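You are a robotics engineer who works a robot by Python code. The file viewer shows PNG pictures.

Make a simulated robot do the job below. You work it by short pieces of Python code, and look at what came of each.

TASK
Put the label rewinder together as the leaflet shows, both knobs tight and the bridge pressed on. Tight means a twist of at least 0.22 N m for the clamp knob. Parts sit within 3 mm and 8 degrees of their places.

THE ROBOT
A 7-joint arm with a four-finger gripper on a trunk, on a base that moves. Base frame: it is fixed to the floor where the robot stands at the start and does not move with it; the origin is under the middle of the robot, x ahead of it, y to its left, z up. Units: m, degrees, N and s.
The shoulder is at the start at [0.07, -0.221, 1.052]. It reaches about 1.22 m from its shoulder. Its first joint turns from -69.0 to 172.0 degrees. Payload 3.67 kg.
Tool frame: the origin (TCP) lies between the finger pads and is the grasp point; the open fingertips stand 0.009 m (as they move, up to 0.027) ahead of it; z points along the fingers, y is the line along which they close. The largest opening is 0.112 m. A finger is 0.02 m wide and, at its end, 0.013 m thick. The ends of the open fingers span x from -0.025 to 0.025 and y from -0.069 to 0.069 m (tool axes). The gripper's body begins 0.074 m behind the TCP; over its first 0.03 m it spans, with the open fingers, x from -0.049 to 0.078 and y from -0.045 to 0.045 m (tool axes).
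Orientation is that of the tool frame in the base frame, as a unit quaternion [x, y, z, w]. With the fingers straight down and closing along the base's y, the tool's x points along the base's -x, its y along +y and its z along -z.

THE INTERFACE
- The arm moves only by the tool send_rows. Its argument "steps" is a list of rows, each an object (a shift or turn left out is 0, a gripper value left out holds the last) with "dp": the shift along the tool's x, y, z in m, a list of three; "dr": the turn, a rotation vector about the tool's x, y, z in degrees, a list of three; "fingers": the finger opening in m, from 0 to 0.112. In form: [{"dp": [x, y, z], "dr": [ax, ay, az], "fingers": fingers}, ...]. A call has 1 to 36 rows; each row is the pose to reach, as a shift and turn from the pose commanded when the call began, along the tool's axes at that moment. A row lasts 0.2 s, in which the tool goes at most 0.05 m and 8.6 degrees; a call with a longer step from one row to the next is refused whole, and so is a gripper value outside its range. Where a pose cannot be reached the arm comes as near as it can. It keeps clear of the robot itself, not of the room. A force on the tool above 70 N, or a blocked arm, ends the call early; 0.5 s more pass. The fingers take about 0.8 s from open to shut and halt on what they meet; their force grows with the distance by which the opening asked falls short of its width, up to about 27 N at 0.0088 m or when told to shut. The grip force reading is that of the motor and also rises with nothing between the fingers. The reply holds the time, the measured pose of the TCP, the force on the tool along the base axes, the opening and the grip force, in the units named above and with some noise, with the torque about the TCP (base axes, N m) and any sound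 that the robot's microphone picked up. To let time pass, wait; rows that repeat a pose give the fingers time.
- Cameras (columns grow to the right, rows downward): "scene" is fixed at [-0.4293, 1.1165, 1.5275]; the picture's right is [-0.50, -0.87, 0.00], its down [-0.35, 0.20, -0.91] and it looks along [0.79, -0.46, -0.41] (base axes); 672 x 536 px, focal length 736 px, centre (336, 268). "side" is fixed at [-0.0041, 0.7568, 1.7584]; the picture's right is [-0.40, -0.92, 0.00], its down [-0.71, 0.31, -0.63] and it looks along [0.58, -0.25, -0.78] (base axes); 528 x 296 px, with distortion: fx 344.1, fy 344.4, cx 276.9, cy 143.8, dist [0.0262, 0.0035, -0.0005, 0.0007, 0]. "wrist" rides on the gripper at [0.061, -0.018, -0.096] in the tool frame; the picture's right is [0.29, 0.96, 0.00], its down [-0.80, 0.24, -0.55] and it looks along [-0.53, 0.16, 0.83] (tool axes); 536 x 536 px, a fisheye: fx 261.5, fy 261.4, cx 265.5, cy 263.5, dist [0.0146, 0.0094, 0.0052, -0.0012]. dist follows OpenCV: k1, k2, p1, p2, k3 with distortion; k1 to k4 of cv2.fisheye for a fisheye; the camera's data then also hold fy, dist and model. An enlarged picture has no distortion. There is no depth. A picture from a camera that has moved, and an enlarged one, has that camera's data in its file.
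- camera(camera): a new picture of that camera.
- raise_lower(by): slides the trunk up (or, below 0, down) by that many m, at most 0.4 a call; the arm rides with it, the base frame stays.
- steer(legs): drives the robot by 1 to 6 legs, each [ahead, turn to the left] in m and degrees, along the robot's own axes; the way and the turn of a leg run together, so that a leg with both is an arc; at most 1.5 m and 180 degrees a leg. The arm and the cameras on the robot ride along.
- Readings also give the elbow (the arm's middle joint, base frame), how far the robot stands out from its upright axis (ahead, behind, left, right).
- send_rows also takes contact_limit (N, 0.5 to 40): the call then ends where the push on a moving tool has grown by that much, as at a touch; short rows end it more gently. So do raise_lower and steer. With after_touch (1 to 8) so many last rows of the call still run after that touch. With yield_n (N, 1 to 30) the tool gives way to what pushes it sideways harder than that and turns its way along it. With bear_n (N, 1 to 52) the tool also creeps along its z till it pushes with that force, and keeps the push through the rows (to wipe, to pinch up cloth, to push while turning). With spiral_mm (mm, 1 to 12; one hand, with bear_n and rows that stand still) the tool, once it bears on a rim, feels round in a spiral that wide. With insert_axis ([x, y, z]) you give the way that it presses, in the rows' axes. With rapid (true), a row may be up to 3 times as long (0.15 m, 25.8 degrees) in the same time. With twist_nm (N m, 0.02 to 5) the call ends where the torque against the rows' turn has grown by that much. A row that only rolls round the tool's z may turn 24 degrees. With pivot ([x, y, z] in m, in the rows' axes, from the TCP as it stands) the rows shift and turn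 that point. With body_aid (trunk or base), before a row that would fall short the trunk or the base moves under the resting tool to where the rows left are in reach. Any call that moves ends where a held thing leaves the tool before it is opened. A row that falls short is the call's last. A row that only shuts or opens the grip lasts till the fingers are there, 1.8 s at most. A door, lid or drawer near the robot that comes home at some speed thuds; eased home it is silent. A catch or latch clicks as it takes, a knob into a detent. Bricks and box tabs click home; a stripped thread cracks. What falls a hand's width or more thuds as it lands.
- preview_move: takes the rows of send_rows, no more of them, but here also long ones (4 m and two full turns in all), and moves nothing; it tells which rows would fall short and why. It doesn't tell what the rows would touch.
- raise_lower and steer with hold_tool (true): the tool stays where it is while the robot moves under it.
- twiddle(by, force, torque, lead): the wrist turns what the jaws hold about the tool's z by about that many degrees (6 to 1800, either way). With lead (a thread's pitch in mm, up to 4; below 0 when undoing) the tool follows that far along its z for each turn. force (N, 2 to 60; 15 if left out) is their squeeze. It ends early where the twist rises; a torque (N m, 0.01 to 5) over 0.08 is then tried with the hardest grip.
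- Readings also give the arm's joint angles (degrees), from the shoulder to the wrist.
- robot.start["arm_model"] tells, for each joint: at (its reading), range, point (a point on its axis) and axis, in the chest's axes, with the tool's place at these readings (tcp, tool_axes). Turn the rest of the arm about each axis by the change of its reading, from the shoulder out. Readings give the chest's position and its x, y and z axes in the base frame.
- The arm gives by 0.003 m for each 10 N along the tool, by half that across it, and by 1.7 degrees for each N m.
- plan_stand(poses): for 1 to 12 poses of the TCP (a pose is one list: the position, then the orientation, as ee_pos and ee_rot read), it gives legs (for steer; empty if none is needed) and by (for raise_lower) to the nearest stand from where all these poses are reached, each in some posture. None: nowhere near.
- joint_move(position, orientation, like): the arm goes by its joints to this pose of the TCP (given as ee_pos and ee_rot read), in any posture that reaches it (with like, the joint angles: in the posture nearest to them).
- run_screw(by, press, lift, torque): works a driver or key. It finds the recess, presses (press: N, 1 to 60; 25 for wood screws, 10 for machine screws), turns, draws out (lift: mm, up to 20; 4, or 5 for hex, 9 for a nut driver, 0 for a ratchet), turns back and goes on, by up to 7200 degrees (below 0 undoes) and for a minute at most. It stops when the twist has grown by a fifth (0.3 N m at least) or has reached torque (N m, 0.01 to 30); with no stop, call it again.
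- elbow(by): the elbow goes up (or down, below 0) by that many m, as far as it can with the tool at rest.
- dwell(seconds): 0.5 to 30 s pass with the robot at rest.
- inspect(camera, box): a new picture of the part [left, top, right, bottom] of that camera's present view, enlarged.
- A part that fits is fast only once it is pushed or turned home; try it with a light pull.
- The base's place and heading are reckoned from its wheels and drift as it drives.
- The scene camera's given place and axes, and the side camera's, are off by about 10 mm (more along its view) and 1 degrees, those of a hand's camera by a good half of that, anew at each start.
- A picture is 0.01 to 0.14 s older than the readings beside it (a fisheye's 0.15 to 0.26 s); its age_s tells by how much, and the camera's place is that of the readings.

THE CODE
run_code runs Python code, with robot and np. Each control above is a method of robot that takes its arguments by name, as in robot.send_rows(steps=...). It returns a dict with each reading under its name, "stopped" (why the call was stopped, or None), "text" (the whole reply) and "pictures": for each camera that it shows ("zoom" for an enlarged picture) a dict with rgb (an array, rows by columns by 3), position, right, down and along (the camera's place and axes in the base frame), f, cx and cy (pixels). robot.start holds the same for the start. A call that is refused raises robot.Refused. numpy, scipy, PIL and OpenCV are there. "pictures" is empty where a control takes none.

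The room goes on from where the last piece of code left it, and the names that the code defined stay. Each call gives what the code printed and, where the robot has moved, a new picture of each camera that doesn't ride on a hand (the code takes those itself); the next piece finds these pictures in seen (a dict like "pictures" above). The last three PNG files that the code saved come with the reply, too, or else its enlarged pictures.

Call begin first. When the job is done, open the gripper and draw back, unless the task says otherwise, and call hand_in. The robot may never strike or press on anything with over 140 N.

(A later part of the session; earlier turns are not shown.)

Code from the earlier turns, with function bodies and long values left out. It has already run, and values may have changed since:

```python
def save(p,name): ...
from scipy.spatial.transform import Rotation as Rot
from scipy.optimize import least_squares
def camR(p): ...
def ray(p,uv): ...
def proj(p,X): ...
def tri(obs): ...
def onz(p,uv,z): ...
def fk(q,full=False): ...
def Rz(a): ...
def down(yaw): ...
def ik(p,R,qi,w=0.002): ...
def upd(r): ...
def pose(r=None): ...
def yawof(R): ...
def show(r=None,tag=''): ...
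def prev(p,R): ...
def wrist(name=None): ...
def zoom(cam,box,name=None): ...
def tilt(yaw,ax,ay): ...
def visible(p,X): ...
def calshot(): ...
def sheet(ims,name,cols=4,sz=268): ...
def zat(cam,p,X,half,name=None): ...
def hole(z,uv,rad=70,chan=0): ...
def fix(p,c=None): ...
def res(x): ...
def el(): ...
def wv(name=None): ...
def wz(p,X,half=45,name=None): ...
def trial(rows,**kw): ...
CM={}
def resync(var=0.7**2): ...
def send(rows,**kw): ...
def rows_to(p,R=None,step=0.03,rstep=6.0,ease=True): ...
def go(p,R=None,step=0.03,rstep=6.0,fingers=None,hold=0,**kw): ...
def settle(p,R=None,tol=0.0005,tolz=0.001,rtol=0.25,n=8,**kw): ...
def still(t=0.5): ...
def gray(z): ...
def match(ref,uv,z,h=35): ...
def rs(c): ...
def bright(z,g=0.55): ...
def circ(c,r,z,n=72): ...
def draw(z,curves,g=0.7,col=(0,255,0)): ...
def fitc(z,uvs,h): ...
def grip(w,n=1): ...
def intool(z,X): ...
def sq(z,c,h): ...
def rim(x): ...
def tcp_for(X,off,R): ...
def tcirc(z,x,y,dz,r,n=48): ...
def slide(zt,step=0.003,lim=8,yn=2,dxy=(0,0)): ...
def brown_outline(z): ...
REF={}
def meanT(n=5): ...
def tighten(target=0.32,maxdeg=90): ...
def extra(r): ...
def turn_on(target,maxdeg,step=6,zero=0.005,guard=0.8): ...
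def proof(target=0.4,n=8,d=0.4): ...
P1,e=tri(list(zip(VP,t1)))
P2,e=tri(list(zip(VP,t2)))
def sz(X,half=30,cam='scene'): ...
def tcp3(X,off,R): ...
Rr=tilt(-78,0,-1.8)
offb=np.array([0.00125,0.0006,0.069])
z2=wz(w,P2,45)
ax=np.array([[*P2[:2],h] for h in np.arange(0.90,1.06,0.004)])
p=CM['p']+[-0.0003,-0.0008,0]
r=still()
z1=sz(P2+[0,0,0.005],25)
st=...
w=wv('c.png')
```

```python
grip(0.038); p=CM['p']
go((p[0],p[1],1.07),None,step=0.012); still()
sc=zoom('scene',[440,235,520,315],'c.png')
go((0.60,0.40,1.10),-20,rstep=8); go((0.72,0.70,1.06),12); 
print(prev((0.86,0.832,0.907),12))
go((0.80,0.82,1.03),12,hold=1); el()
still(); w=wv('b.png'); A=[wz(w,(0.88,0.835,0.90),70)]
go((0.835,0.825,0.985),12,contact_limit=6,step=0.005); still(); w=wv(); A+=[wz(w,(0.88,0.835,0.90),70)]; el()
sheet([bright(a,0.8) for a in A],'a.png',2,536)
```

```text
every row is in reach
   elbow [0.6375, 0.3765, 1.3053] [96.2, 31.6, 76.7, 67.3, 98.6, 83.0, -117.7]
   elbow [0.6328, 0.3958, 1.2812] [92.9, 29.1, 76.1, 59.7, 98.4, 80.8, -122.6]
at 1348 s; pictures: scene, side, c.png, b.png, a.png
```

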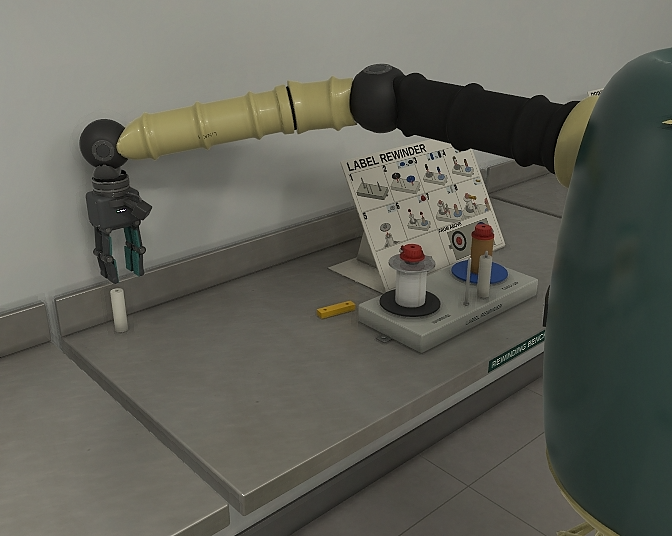

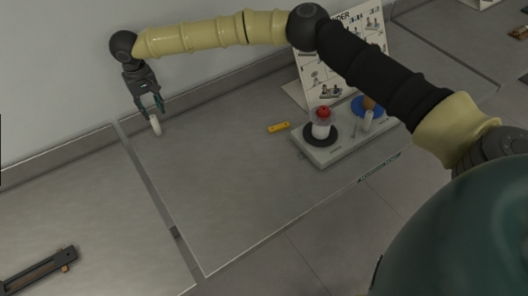

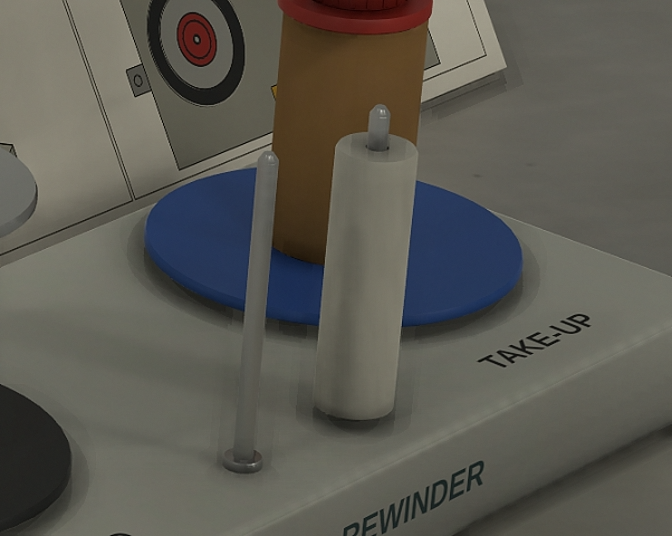

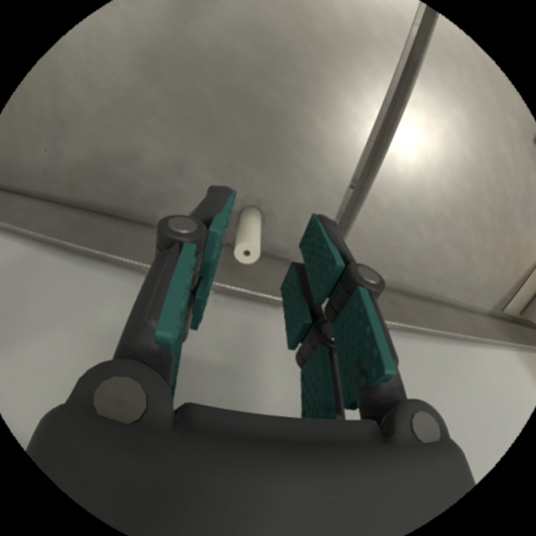

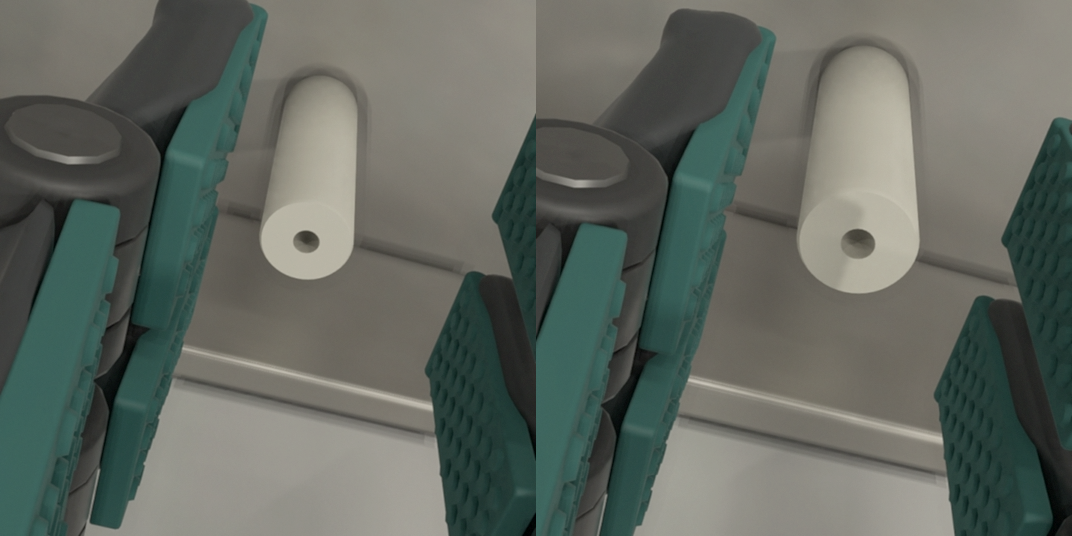

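```python
n=np.array([np.cos(np.radians(12)),np.sin(np.radians(12)),0])
X,e=tri([(A[0],(306,241.5)),(A[1],(857.5-536,243.5))]); print(X,e)
R1=(onz(A[0],(306,241.5),0.920)[:2]+2*onz(A[1],(857.5-536,243.5),0.920)[:2])/3; print(R1)
d0=n[:2]@R1
for v,foot,top,back in [(A[0],(400,254),(300,373),(300,403)),(A[1],(960-536,268),(820-536,409),(820-536,446))]:
    df=n@onz(v,foot,0.834); d=ray(v,top); t=(df+0.001-n@v['position'])/(n@d); Xt=v['position']+t*d
    print('foot',df-d0,'top z',Xt[2],'back',n@onz(v,back,Xt[2])-d0)
```

```text
[0.8631 0.837  0.91  ] [0.0008, 0.0008]
[0.858  0.8348]
foot 0.045326077658064845 top z 0.9121086157376737 back 0.05719326651037049
foot 0.04724722658835501 top z 0.9126826872466802 back 0.05895934505419831
at 1348 s; pictures: none, as the robot has not moved
```

```python
Rg=tilt(12,0,-2.0)
go((0.84,0.828,0.97),Rg,hold=1)
r=go((R1[0]-0.0015,R1[1],0.958),None,contact_limit=4,step=0.003); show(); assert not r['stopped']
still(); w=wv(); z=wz(w,(*R1,0.91),50)
b=hole(z,proj(z,(*R1,0.92)),60); c=onz(z,b[1][0],0.920); print(c,R1)
save(draw(z,[circ(c,0.0034,0.920),circ(c,0.0117,0.920),circ(c,0.012,0.834)],0.9),'a.png')
sc=zoom('scene',[50,150,200,350],'b.png')
```

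```text
t 1351.0 p [0.856  0.8333 0.9568] yaw 11.8 zax [0.0318 0.0033] F [0.1, 0.6, -0.6] T [-0.02, 0.0, -0.02] w 0.0382 gf 0.0 stop None
[0.8574 0.8345 0.92  ] [0.858  0.8348]
at 1352 s; pictures: scene, side, a.png, b.png
```

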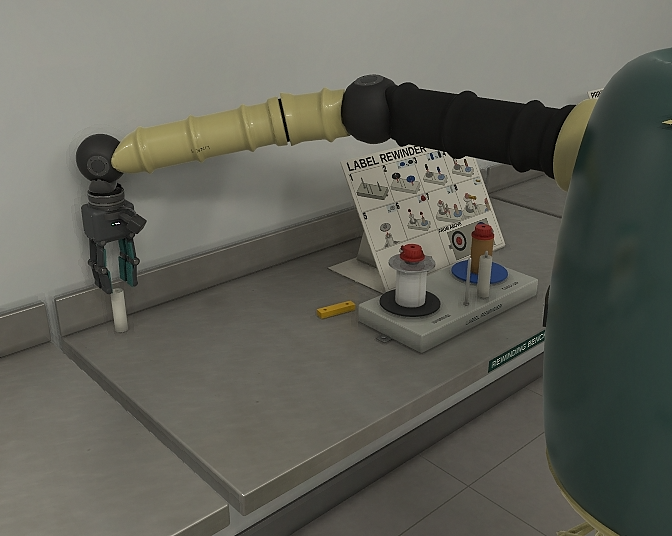

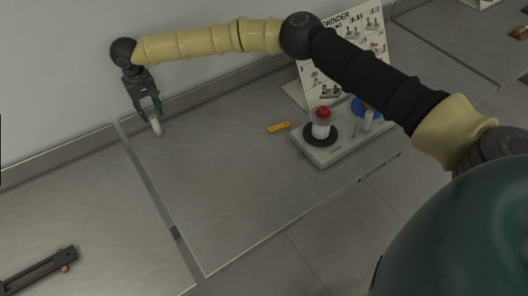

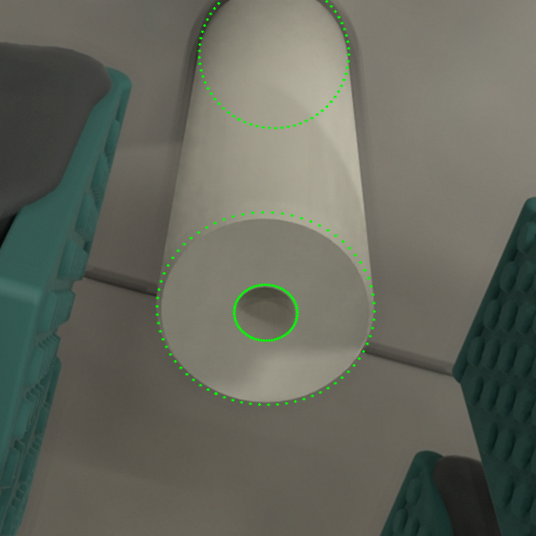

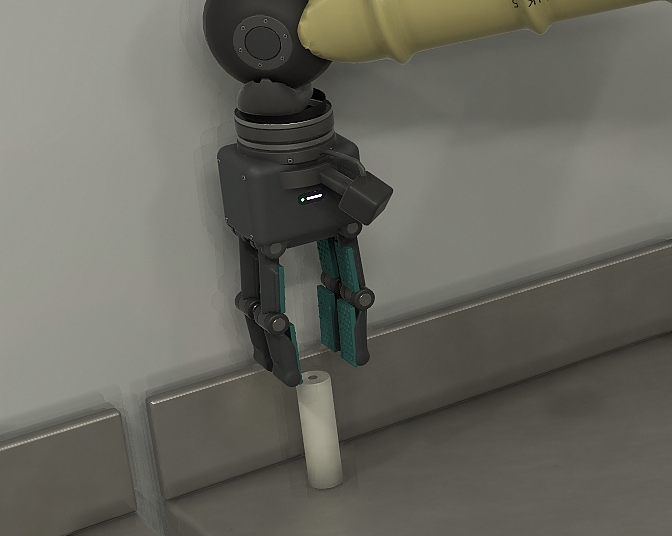

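```python
R1=np.array([0.8572,0.8344])
r=go((*R1,0.909),None,step=0.004,contact_limit=4); show()
assert not r['stopped']
grip(0.030); r=grip(0.0); show()
r=still(); print(r.get('mean force'))
G0=pose()
r=go((R1[0]-0.006,R1[1]-0.001,0.94),None,step=0.008); go((0.80,0.81,1.02),None); 
B=[]
for yw in (-28,-118,60):
    go((0.62,0.55,1.02),yw,hold=1,rstep=8); still(); z=sz(pose()[0]-[0,0,0.03],38); B.append(z)
dzt=-0.012; dzb=0.075
save(np.hstack([draw(z,[tcirc(z,0,0,dzt,0.012),tcirc(z,0,0,dzb,0.012)],0.8)[:,110:560] for z in B]),'a.png')
w=wv(); z=wz(w,pose()[0]-[0,0,0.018],65)
save(draw(z,[tcirc(z,0,0,dzt,0.0034),tcirc(z,0,0,dzt,0.0117),tcirc(z,0,0,dzb,0.012)],0.9),'b.png')
for z in B: print(proj(z,z['pose'][0]+z['pose'][1]@[0,0,dzt])-[110,0],proj(z,z['pose'][0]+z['pose'][1]@[0,0,dzb])-[110,0])
```

```text
t 1354.7 p [0.858  0.8341 0.9073] yaw 11.8 zax [0.0336 0.0055] F [0.0, 0.3, 0.3] T [0.04, -0.04, 0.01] w 0.0382 gf 0.1 stop None
 t 1355.8 p [0.8582 0.836  0.9091] yaw 11.8 zax [0.0316 0.0053] F [0.5, -0.4, -0.1] T [-0.07, -0.02, -0.02] w 0.0198 gf 26.0 stop None
[0.4, -0.22, 0.99]
[221.1291 111.3559] [224.2524 425.7263]
[225.2813 112.5336] [229.7421 426.8201]
[227.0887 114.2496] [231.5922 428.958 ]
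at 1374 s; pictures: scene, side, a.png, b.png
```

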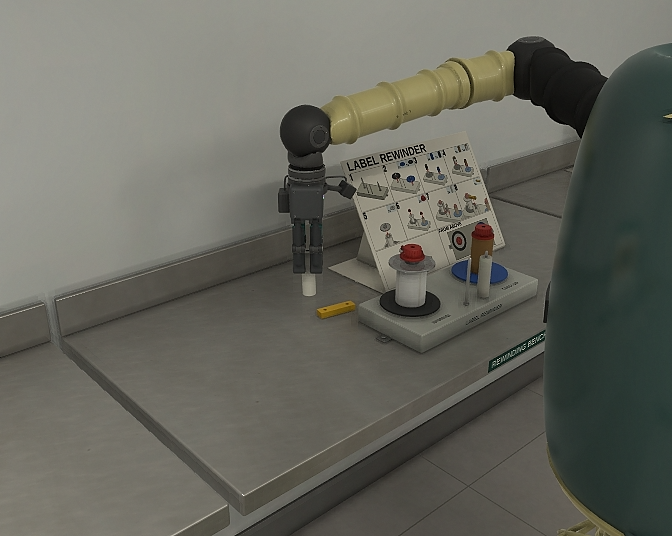

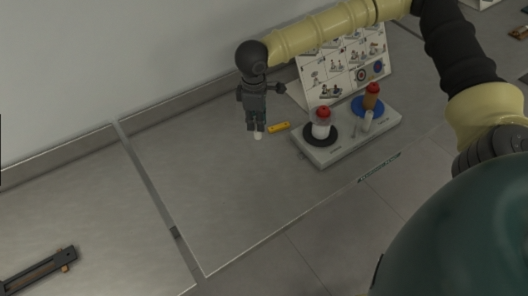

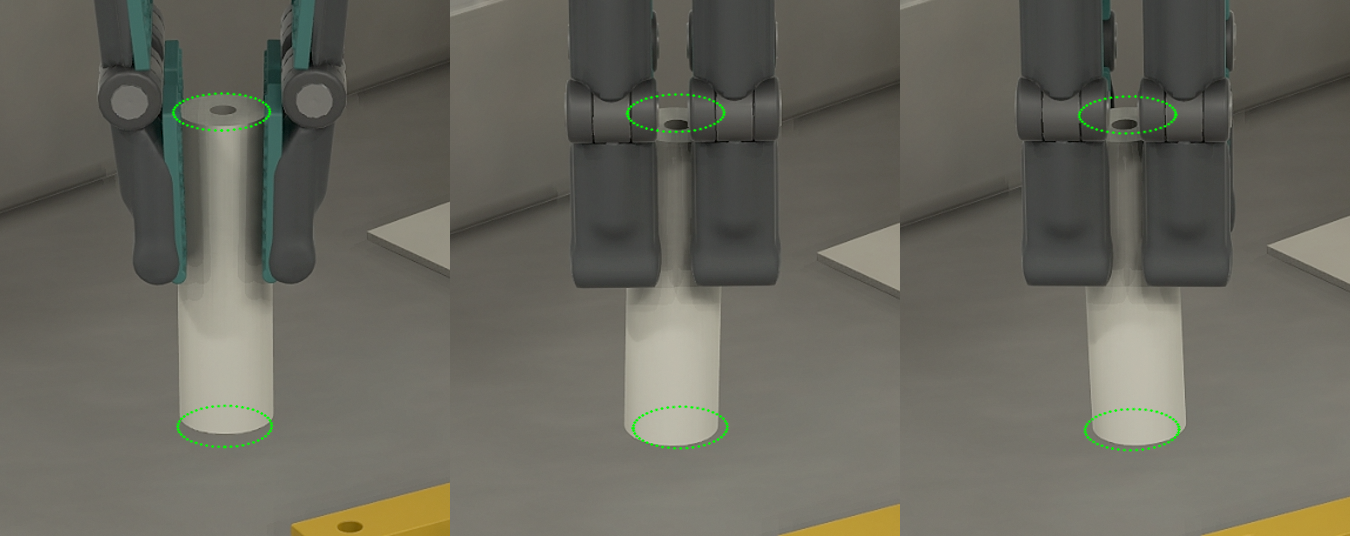

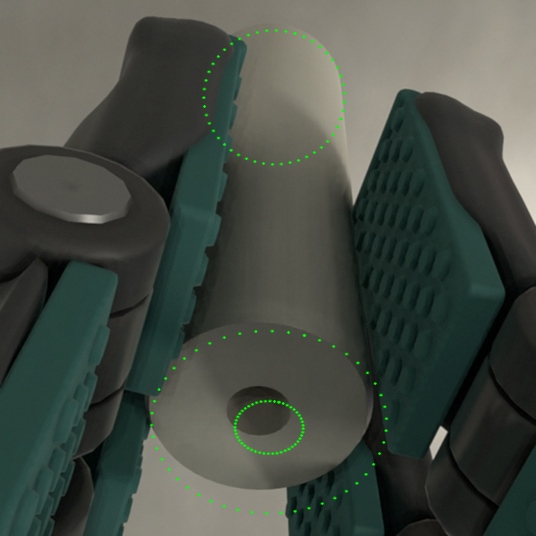

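```python
Rr=tilt(-78,0,-1.6); offb=np.array([0.00195,-0.0008,0.075]); PA=P1+[-0.0005,0,0]
go((0.62,0.55,1.12),-20,rstep=8)
go(tcp3((*PA[:2],1.04),offb,Rr),Rr); el()
settle(tcp3((*PA[:2],0.982),offb,Rr),Rr,tol=0.0005,rtol=0.2,step=0.01); still(); show()
z1=sz(P1+[0,0,0.005],25); w=wv(); z2=wz(w,P1,45)
ax=np.array([[*P1[:2],h] for h in np.arange(0.90,1.06,0.004)])
save(np.hstack([draw(z1,[ax],0.8),draw(z2,[ax],0.8)]),'a.png')
p=CM['p']
r=go((p[0],p[1],1.036),None,step=0.001,contact_limit=3); show()
r=still(); print(r['mean force'])
z1=sz(P1+[0,0,0.005],25); save(draw(z1,[ax],0.8),'b.png')
```

```text
elbow [0.3727, -0.1918, 1.2093] [116.9, 107.0, 77.9, 137.8, 94.3, 106.0, -30.5]
 t 1383.7 p [0.5535 0.2348 1.0573] yaw -78.1 zax [ 0.0086 -0.0275] F [-0.5, 0.1, -0.7] T [-0.02, 0.01, 0.02] w 0.0198 gf 26.5 stop None
STOP stopped in row 13: the force on the tool changed by as much as was asked; the commanded pose now lies on the row's line, as far along as the tool got
 t 1386.8 p [0.552  0.2347 1.0473] yaw -78.1 zax [ 0.0048 -0.0322] F [-1.7, -2.7, -0.8] T [-0.13, 0.11, -0.02] w 0.0198 gf 27.3 stop stopped in row 13: the force on the tool changed by as much as was asked; the commanded pose now lies on the row's line, as far along as the tool got
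[-1.29, -2.47, -0.99]
at 1387 s; pictures: scene, side, a.png, b.png
```

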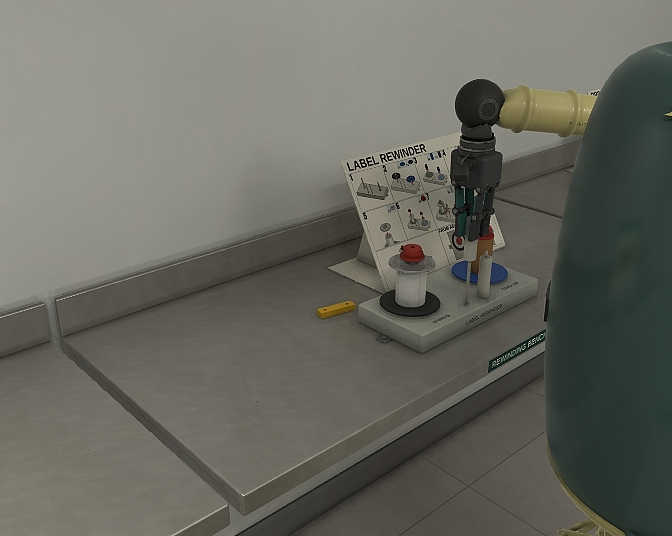

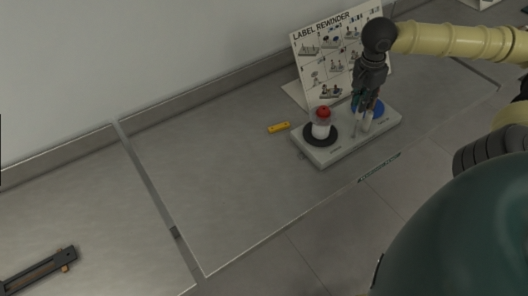

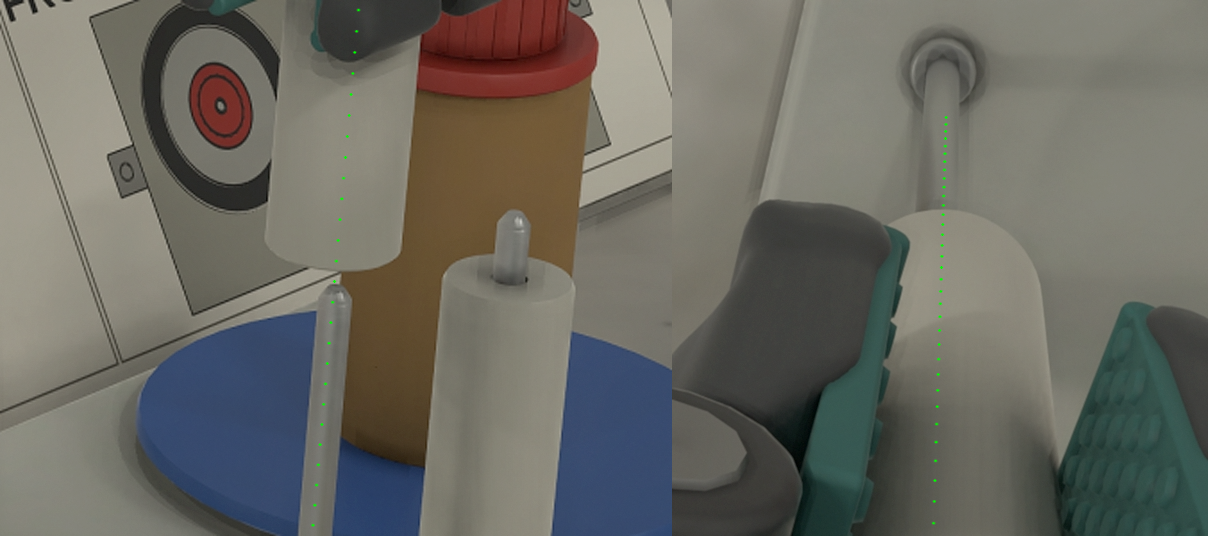

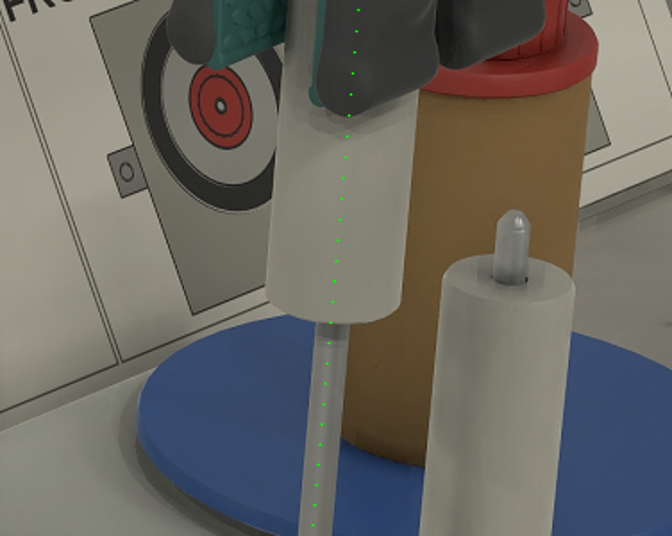

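```python
st=slide(1.025,0.002,lim=7,dxy=(0.0,-0.0008))
if not st: st=slide(0.995,0.003,lim=7)
if not st: st=slide(0.957,0.003,lim=7)
if not st: st=slide(0.940,0.0015,lim=7)
sc=zoom('scene',[430,225,520,315],'b.png'); w=wv('c.png')
```

```text
slide -> [0.5526 0.234  1.0264] F [-2.39, 0.89, -0.05] T [0.04, 0.07, 0.0] 
slide -> [0.5522 0.2335 0.9935] F [-1.86, 0.36, -0.53] T [0.06, 0.02, -0.03] 
slide -> [0.5524 0.2327 0.9571] F [-2.81, 1.31, -0.01] T [0.02, 0.02, 0.01] 
STOP stopped in row 7: the force on the tool changed by as much as was asked; the commanded pose now lies on the row's line, as far along as the tool got
slide -> [0.5524 0.2346 0.9532] F [-2.25, 0.94, 0.95] T [0.02, 0.03, 0.02] stopped
at 1399 s; pictures: scene, side, b.png, c.png
```

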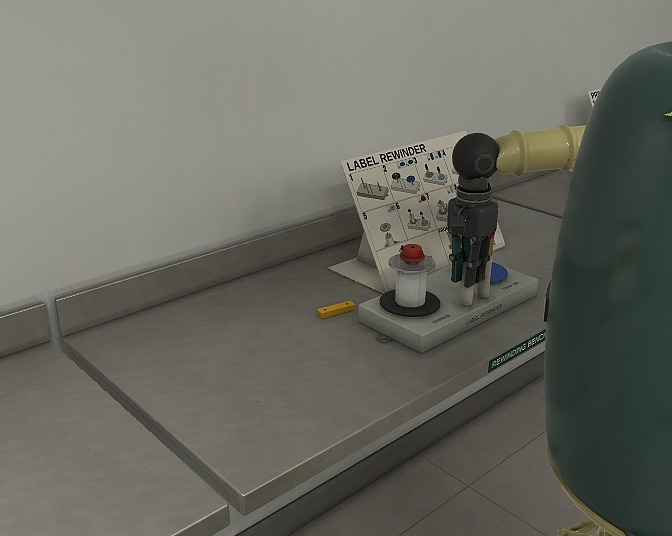

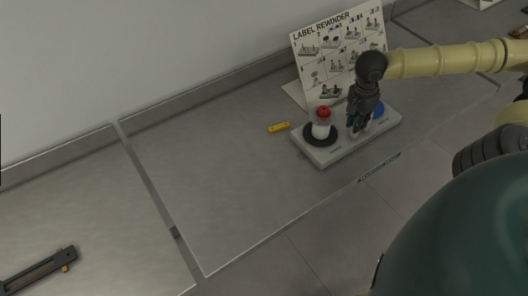

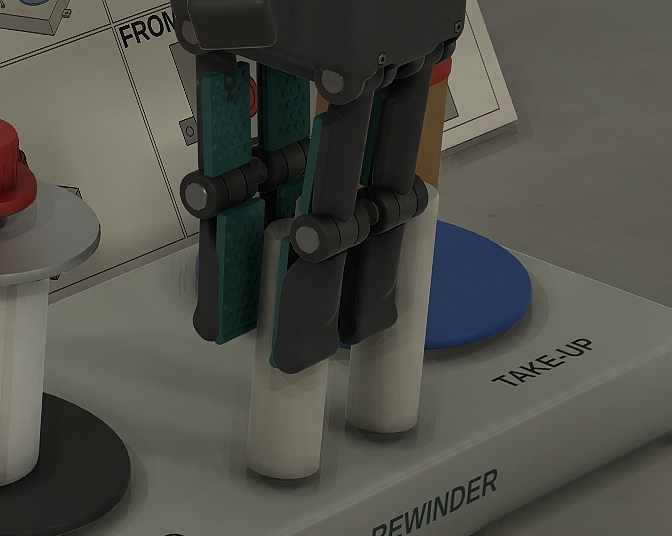

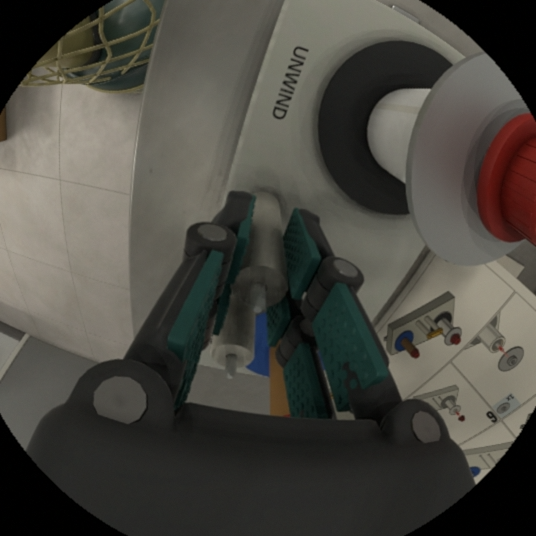

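```python
grip(0.036); p=CM['p']
go((p[0],p[1],1.08),None,step=0.012); still()
REF['p0']=zoom('scene',[440,235,520,315],'c.png')
BR=np.array([0.717,0.437,0.848])
go((0.64,0.40,1.09),-78); go((0.717,0.437,1.06),-78)
go((0.717,0.437,0.96),-78,hold=1); el()
still(); w=wv('b.png'); A=[wz(w,BR,75)]; w0=w
go((0.727,0.39,0.99),-78,hold=1); still(); w=wv(); A+=[wz(w,BR,75)]; el()
sheet([bright(a,0.8) for a in A],'a.png',2,536)
```

```text
elbow [0.5713, -0.0058, 1.2968] [104.2, 74.7, 62.9, 112.1, 88.4, 76.0, -25.6]
   elbow [0.5483, -0.0499, 1.2895] [107.6, 80.2, 63.4, 113.0, 89.1, 80.2, -30.0]
at 1412 s; pictures: scene, side, c.png, b.png, a.png
```

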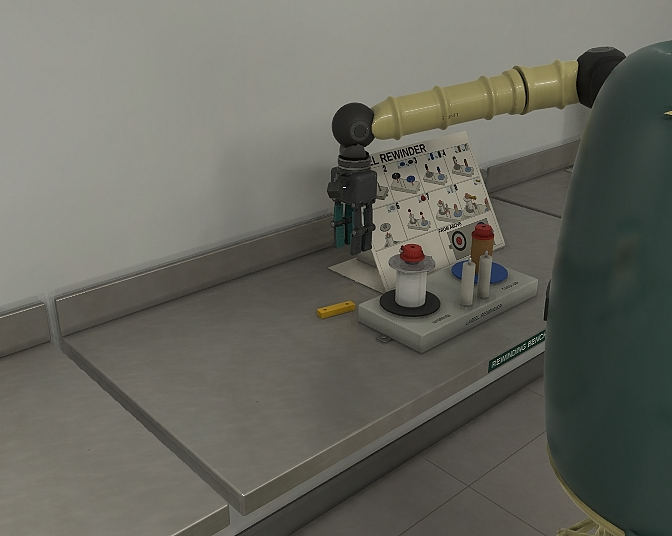

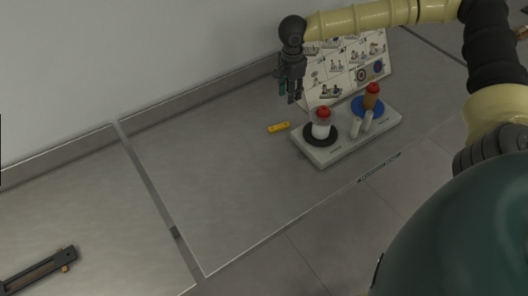

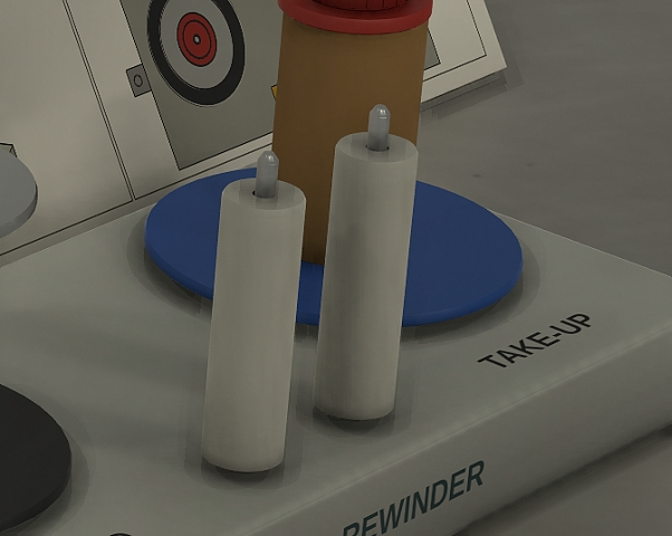

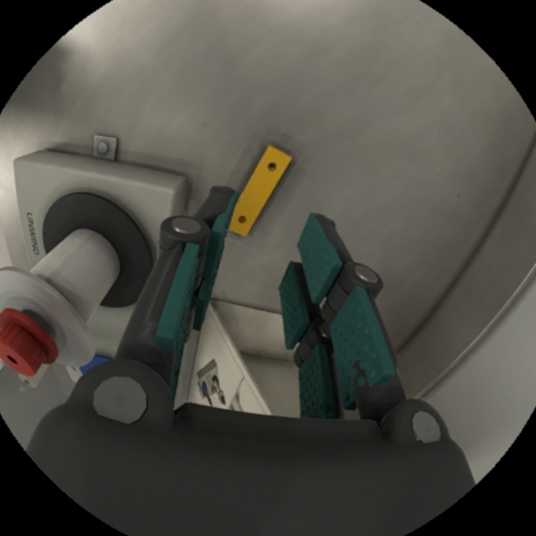

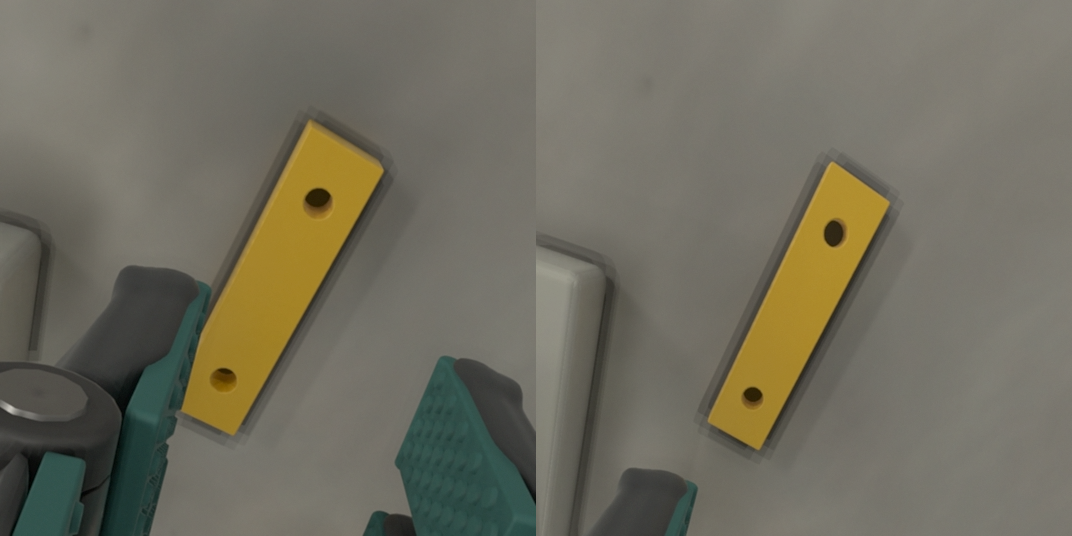

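```python
h1,e1=tri([(A[0],(318,203)),(A[1],(835.5-536,233))]); h2,e2=tri([(A[0],(223,380)),(A[1],(752.5-536,398))]); print(h1,e1,h2,e2,np.linalg.norm(h1-h2))
for h in (0.844,0.847,0.850):
    for v,a_,b_ in [(A[0],(318,203),(223,380)),(A[1],(835.5-536,233),(752.5-536,398))]:
        a3,b3=onz(v,a_,h),onz(v,b_,h); print(h,(a3+b3)/2,np.linalg.norm(a3-b3).round(4),np.degrees(np.arctan2(*(a3-b3)[[1,0]])).round(1))
C=onz(A[1],[(833-536,162),(890-536,202),(758-536,450),(708-536,421)],0.847); print([np.linalg.norm(C[i]-C[i-1]).round(4) for i in range(4)],np.degrees(np.arctan2(*(C[0]+C[1]-C[2]-C[3])[[1,0]])),C.mean(0))
print('hole r',fitc(A[0],[(303,203),(333,203),(318,187),(318,219)],0.847))
print('rewinder corner',onz(A[1],[(606-536,268),(578-536,530)],0.868))
```

```text
[0.7163 0.4614 0.8448] [0.0002, 0.0002] [0.7163 0.4093 0.8458] [0.0002, 0.0002] 0.05216570169155311
0.844 [0.7166 0.4349 0.844 ] 0.0528 90.2
0.844 [0.7162 0.4352 0.844 ] 0.0525 90.1
0.847 [0.7162 0.4358 0.847 ] 0.052 90.2
0.847 [0.716  0.4353 0.847 ] 0.0518 90.1
0.85 [0.7158 0.4367 0.85  ] 0.0513 90.2
0.85 [0.7157 0.4355 0.85  ] 0.0512 90.1
[np.float64(0.0792), np.float64(0.0192), np.float64(0.0796), np.float64(0.0193)] 89.9203945044613 [0.716  0.4354 0.847 ]
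hole r (array([0.7162, 0.4618]), np.float64(0.003634665956908914))
rewinder corner [[0.6636 0.4231 0.868 ]
 [0.6829 0.3485 0.868 ]]
at 1412 s; pictures: none, as the robot has not moved
```

```python
BC=np.array([0.7161,0.4355])
grip(0.033)
go((*BC,0.96),-90); settle((*BC,0.888),-90,tol=0.0008,step=0.012); still(); show()
w=wv(); z=wz(w,(*BC,0.8465),80)
im1=draw(z,[circ((BC[0],BC[1]+s_*0.026),0.0033,0.8465,24) for s_ in (1,-1)],0.8)
b=hole(z,proj(z,(BC[0],BC[1]+0.026,0.8465)),40); c=onz(z,b[1][0],0.8465); print(c)
assert np.linalg.norm(c[:2]-BC-[0,0.026])<0.004
r=go((*BC,0.8645),None,step=0.003,contact_limit=4); show()
r=grip(0.0); show()
r=still(); print(r.get('mean force'))
G0=pose()
r=go((*BC,0.92),None,step=0.012); go((*BC,1.08),None); show()
still(); w=wv('a.png'); z=wz(w,pose()[0]-[0,0,0.018],85)
dzt=G0[0][2]-0.8465
save(np.hstack([im1,draw(z,[tcirc(z,0.026,0,dzt,0.0033,24),tcirc(z,-0.026,0,dzt,0.0033,24)],0.8)]),'b.png')
```

```text
t 1418.6 p [0.7167 0.4352 0.8876] yaw -90.0 zax [-0.0028  0.0028] F [0.4, 0.6, 0.7] T [-0.01, 0.02, -0.01] w 0.0327 gf 0.0 stop None
[0.7132 0.4633 0.8465]
 t 1420.6 p [0.7155 0.4351 0.8619] yaw -90.0 zax [-0.0028  0.0028] F [-1.1, 0.2, -1.1] T [0.01, -0.01, 0.0] w 0.0327 gf 0.0 stop None
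 t 1421.4 p [0.7152 0.4352 0.8624] yaw -90.0 zax [-0.0028  0.0028] F [0.3, -0.2, -0.6] T [-0.04, -0.02, 0.04] w 0.0199 gf 26.6 stop None
[0.12, -0.04, -0.51]
 t 1426.2 p [0.716  0.4363 1.0788] yaw -90.0 zax [-0.0028  0.0028] F [0.5, 0.4, -0.6] T [-0.01, -0.02, 0.04] w 0.0199 gf 27.0 stop None
at 1427 s; pictures: scene, side, a.png, b.png
```

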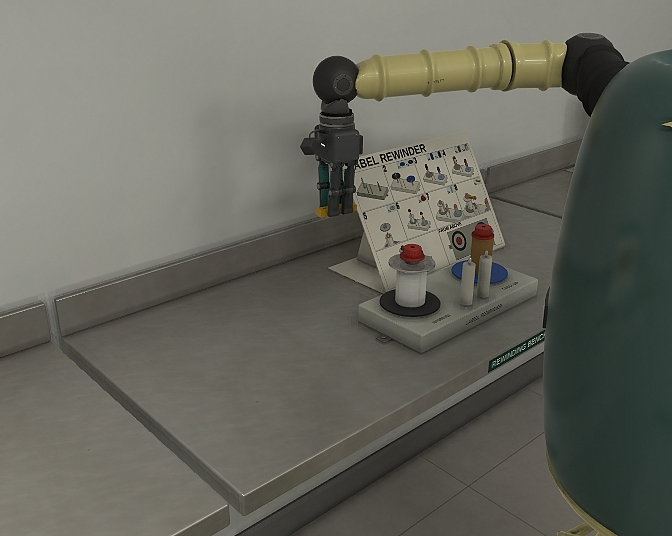

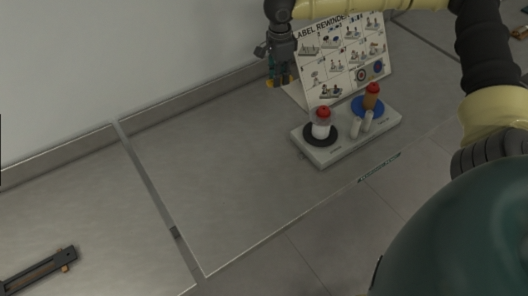

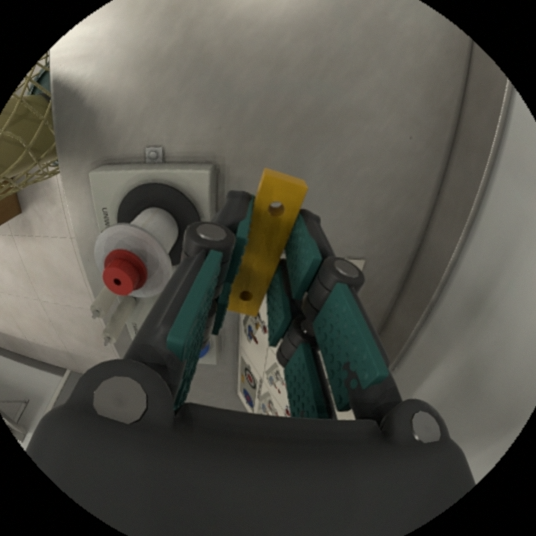

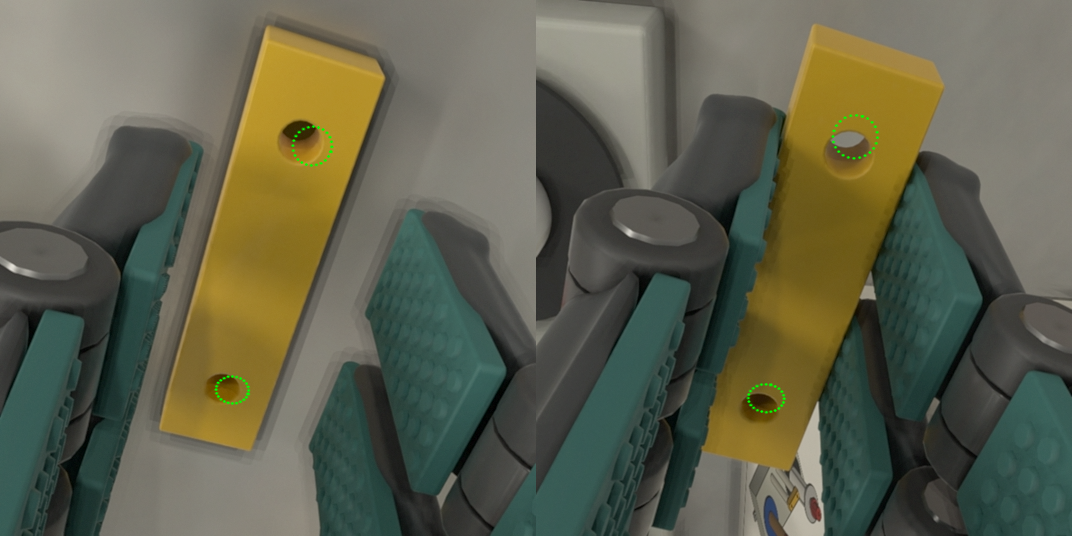

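```python
def toolcam(z):
    p,R=z['pose']; q=dict(z); q['position']=R.T@(z['position']-p)
    for k in ('right','down','along'): q[k]=R.T@z[k]
    return q
zt=toolcam(z)
for dz in (0.013,0.015,0.017):
    a3,b3=onz(zt,(849-536,155),dz),onz(zt,(762-536,407),dz); print(dz,a3,b3,np.linalg.norm(a3-b3))
obj=np.array([[0.026,0,0],[-0.026,0,0],[0.04,-0.0098,0],[0.04,0.0098,0],[-0.04,0.0098,0]]); uv=np.array([(849-536,155),(762-536,407),(810-536,44),(943-536,86),(791-536,471)])
def rr(x): return (proj(zt,obj@Rot.from_rotvec([0,x[3],x[4]]).as_matrix().T+x[:3])-uv).ravel()
s=least_squares(rr,[0,0,0.015,0,0],x_scale=[1e-3]*3+[1e-2]*2); print(s.x[:3],np.degrees(s.x[3:]),s.fun.round(1))
```

```text
0.013 [ 0.0241 -0.0004  0.013 ] [-0.0259 -0.0006  0.013 ] 0.04995890079687985
0.015 [ 0.0234 -0.0001  0.015 ] [-0.0276 -0.0003  0.015 ] 0.05090497346608563
0.017 [0.0226 0.0003 0.017 ] [-0.0292  0.0001  0.017 ] 0.05185104613529139
[-0.0031 -0.0001  0.0162] [ 0.6889 -0.0638] [-1.6  0.4 -0.7  1.   1.4  0.5  0.2 -1.   0.6 -0.8]
at 1427 s; pictures: none, as the robot has not moved
```

```python
Rb=down(-78.05); offB=np.array([-0.0032,0.0001,0.029]); PC=np.array([0.5582,0.2086])
go((0.62,0.38,1.09),Rb); go(tcp3((*PC,1.05),offB,Rb),Rb); el()
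settle(tcp3((*PC,0.980),offB,Rb),Rb,tol=0.0005,rtol=0.2,step=0.01); still(); show()
z1=sz((*PC,0.975),25); w=wv('b.png'); z2=wz(w,(*PC,0.985),85)
cur=[circ(P1,0.0117,0.961,36),circ(P2,0.0117,0.961,36),circ(P1,0.003,0.974,16),circ(P2,0.003,0.974,16)]
save(np.hstack([bright(z1,0.8),draw(z2,cur,0.7)]),'a.png')
```

```text
elbow [0.3426, -0.2023, 1.1787] [117.5, 111.4, 74.7, 137.2, 91.1, 104.2, -35.2]
 t 1440.3 p [0.557  0.2114 1.01  ] yaw -77.8 zax [0. 0.] F [0.7, 0.3, -0.9] T [-0.01, 0.03, 0.02] w 0.0199 gf 27.4 stop None
at 1440 s; pictures: scene, side, b.png, a.png
```

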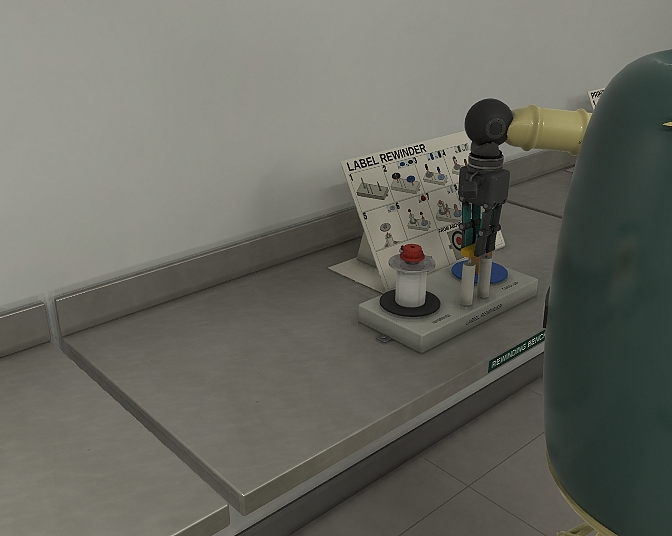

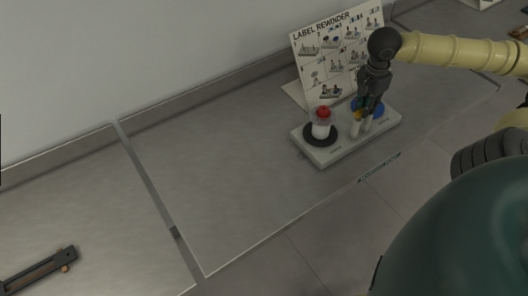

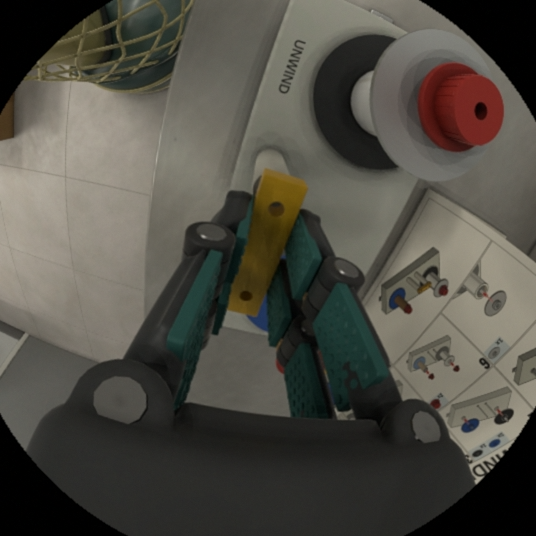

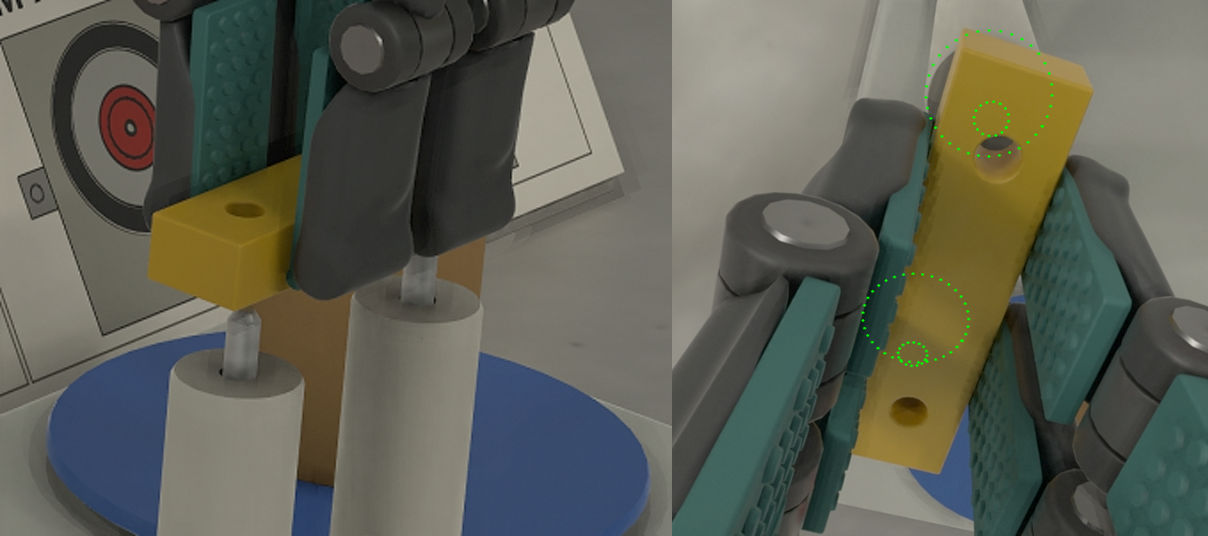

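```python
p=CM['p']+[-0.0004,-0.0008,0]
r=go((p[0],p[1],0.996),None,step=0.001,contact_limit=4); show(); print(extra(r))
r=still(); print(r['mean force'])
z1=sz((*PC,0.975),25); w=wv(); z2=wz(w,(*PC,0.98),85)
save(np.hstack([bright(z1,0.8),draw(z2,cur,0.7)]),'a.png')
```

```text
t 1443.4 p [0.5571 0.209  0.9971] yaw -77.8 zax [-0.0013 -0.0016] F [0.4, -2.8, 0.7] T [-0.06, 0.0, 0.01] w 0.0199 gf 26.4 stop None
[]
[0.57, -3.03, 0.43]
at 1444 s; pictures: scene, side, a.png
```

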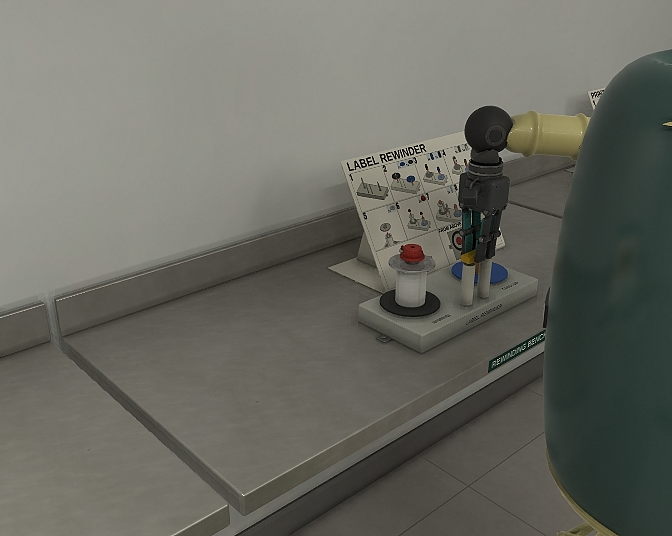

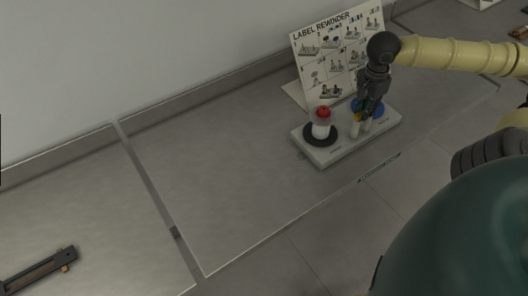

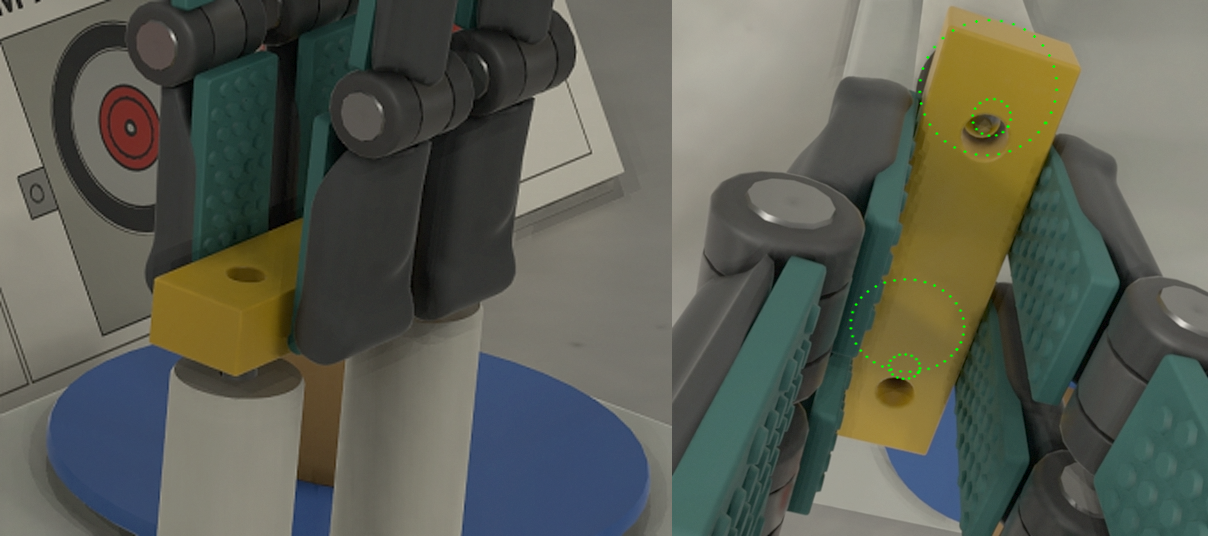

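```python
st=slide(0.986,0.001,lim=8,dxy=(0,-0.0005))
z1=sz((*PC,0.970),25)
r=send([{}]*12,bear_n=15); show(); print(r.get('mean force'),extra(r))
z3=sz((*PC,0.970),25); w=wv(); z2=wz(w,(*PC,0.975),85)
save(np.hstack([bright(z1,0.8),bright(z3,0.8)]),'a.png'); save(bright(z2,0.7),'b.png')
```

```text
STOP stopped in row 11: the force on the tool changed by as much as was asked; the commanded pose now lies on the row's line, as far along as the tool got
slide -> [0.5582 0.2099 0.9914] F [0.54, -0.28, 3.91] T [-0.01, 0.0, -0.01] stopped
 t 1449.7 p [0.5582 0.2099 0.9914] yaw -77.8 zax [0. 0.] F [2.8, -2.3, 15.4] T [-0.08, -0.01, 0.02] w 0.0199 gf 26.7 stop None
[2.52, -2.12, 14.05] []
at 1450 s; pictures: scene, side, a.png, b.png
```

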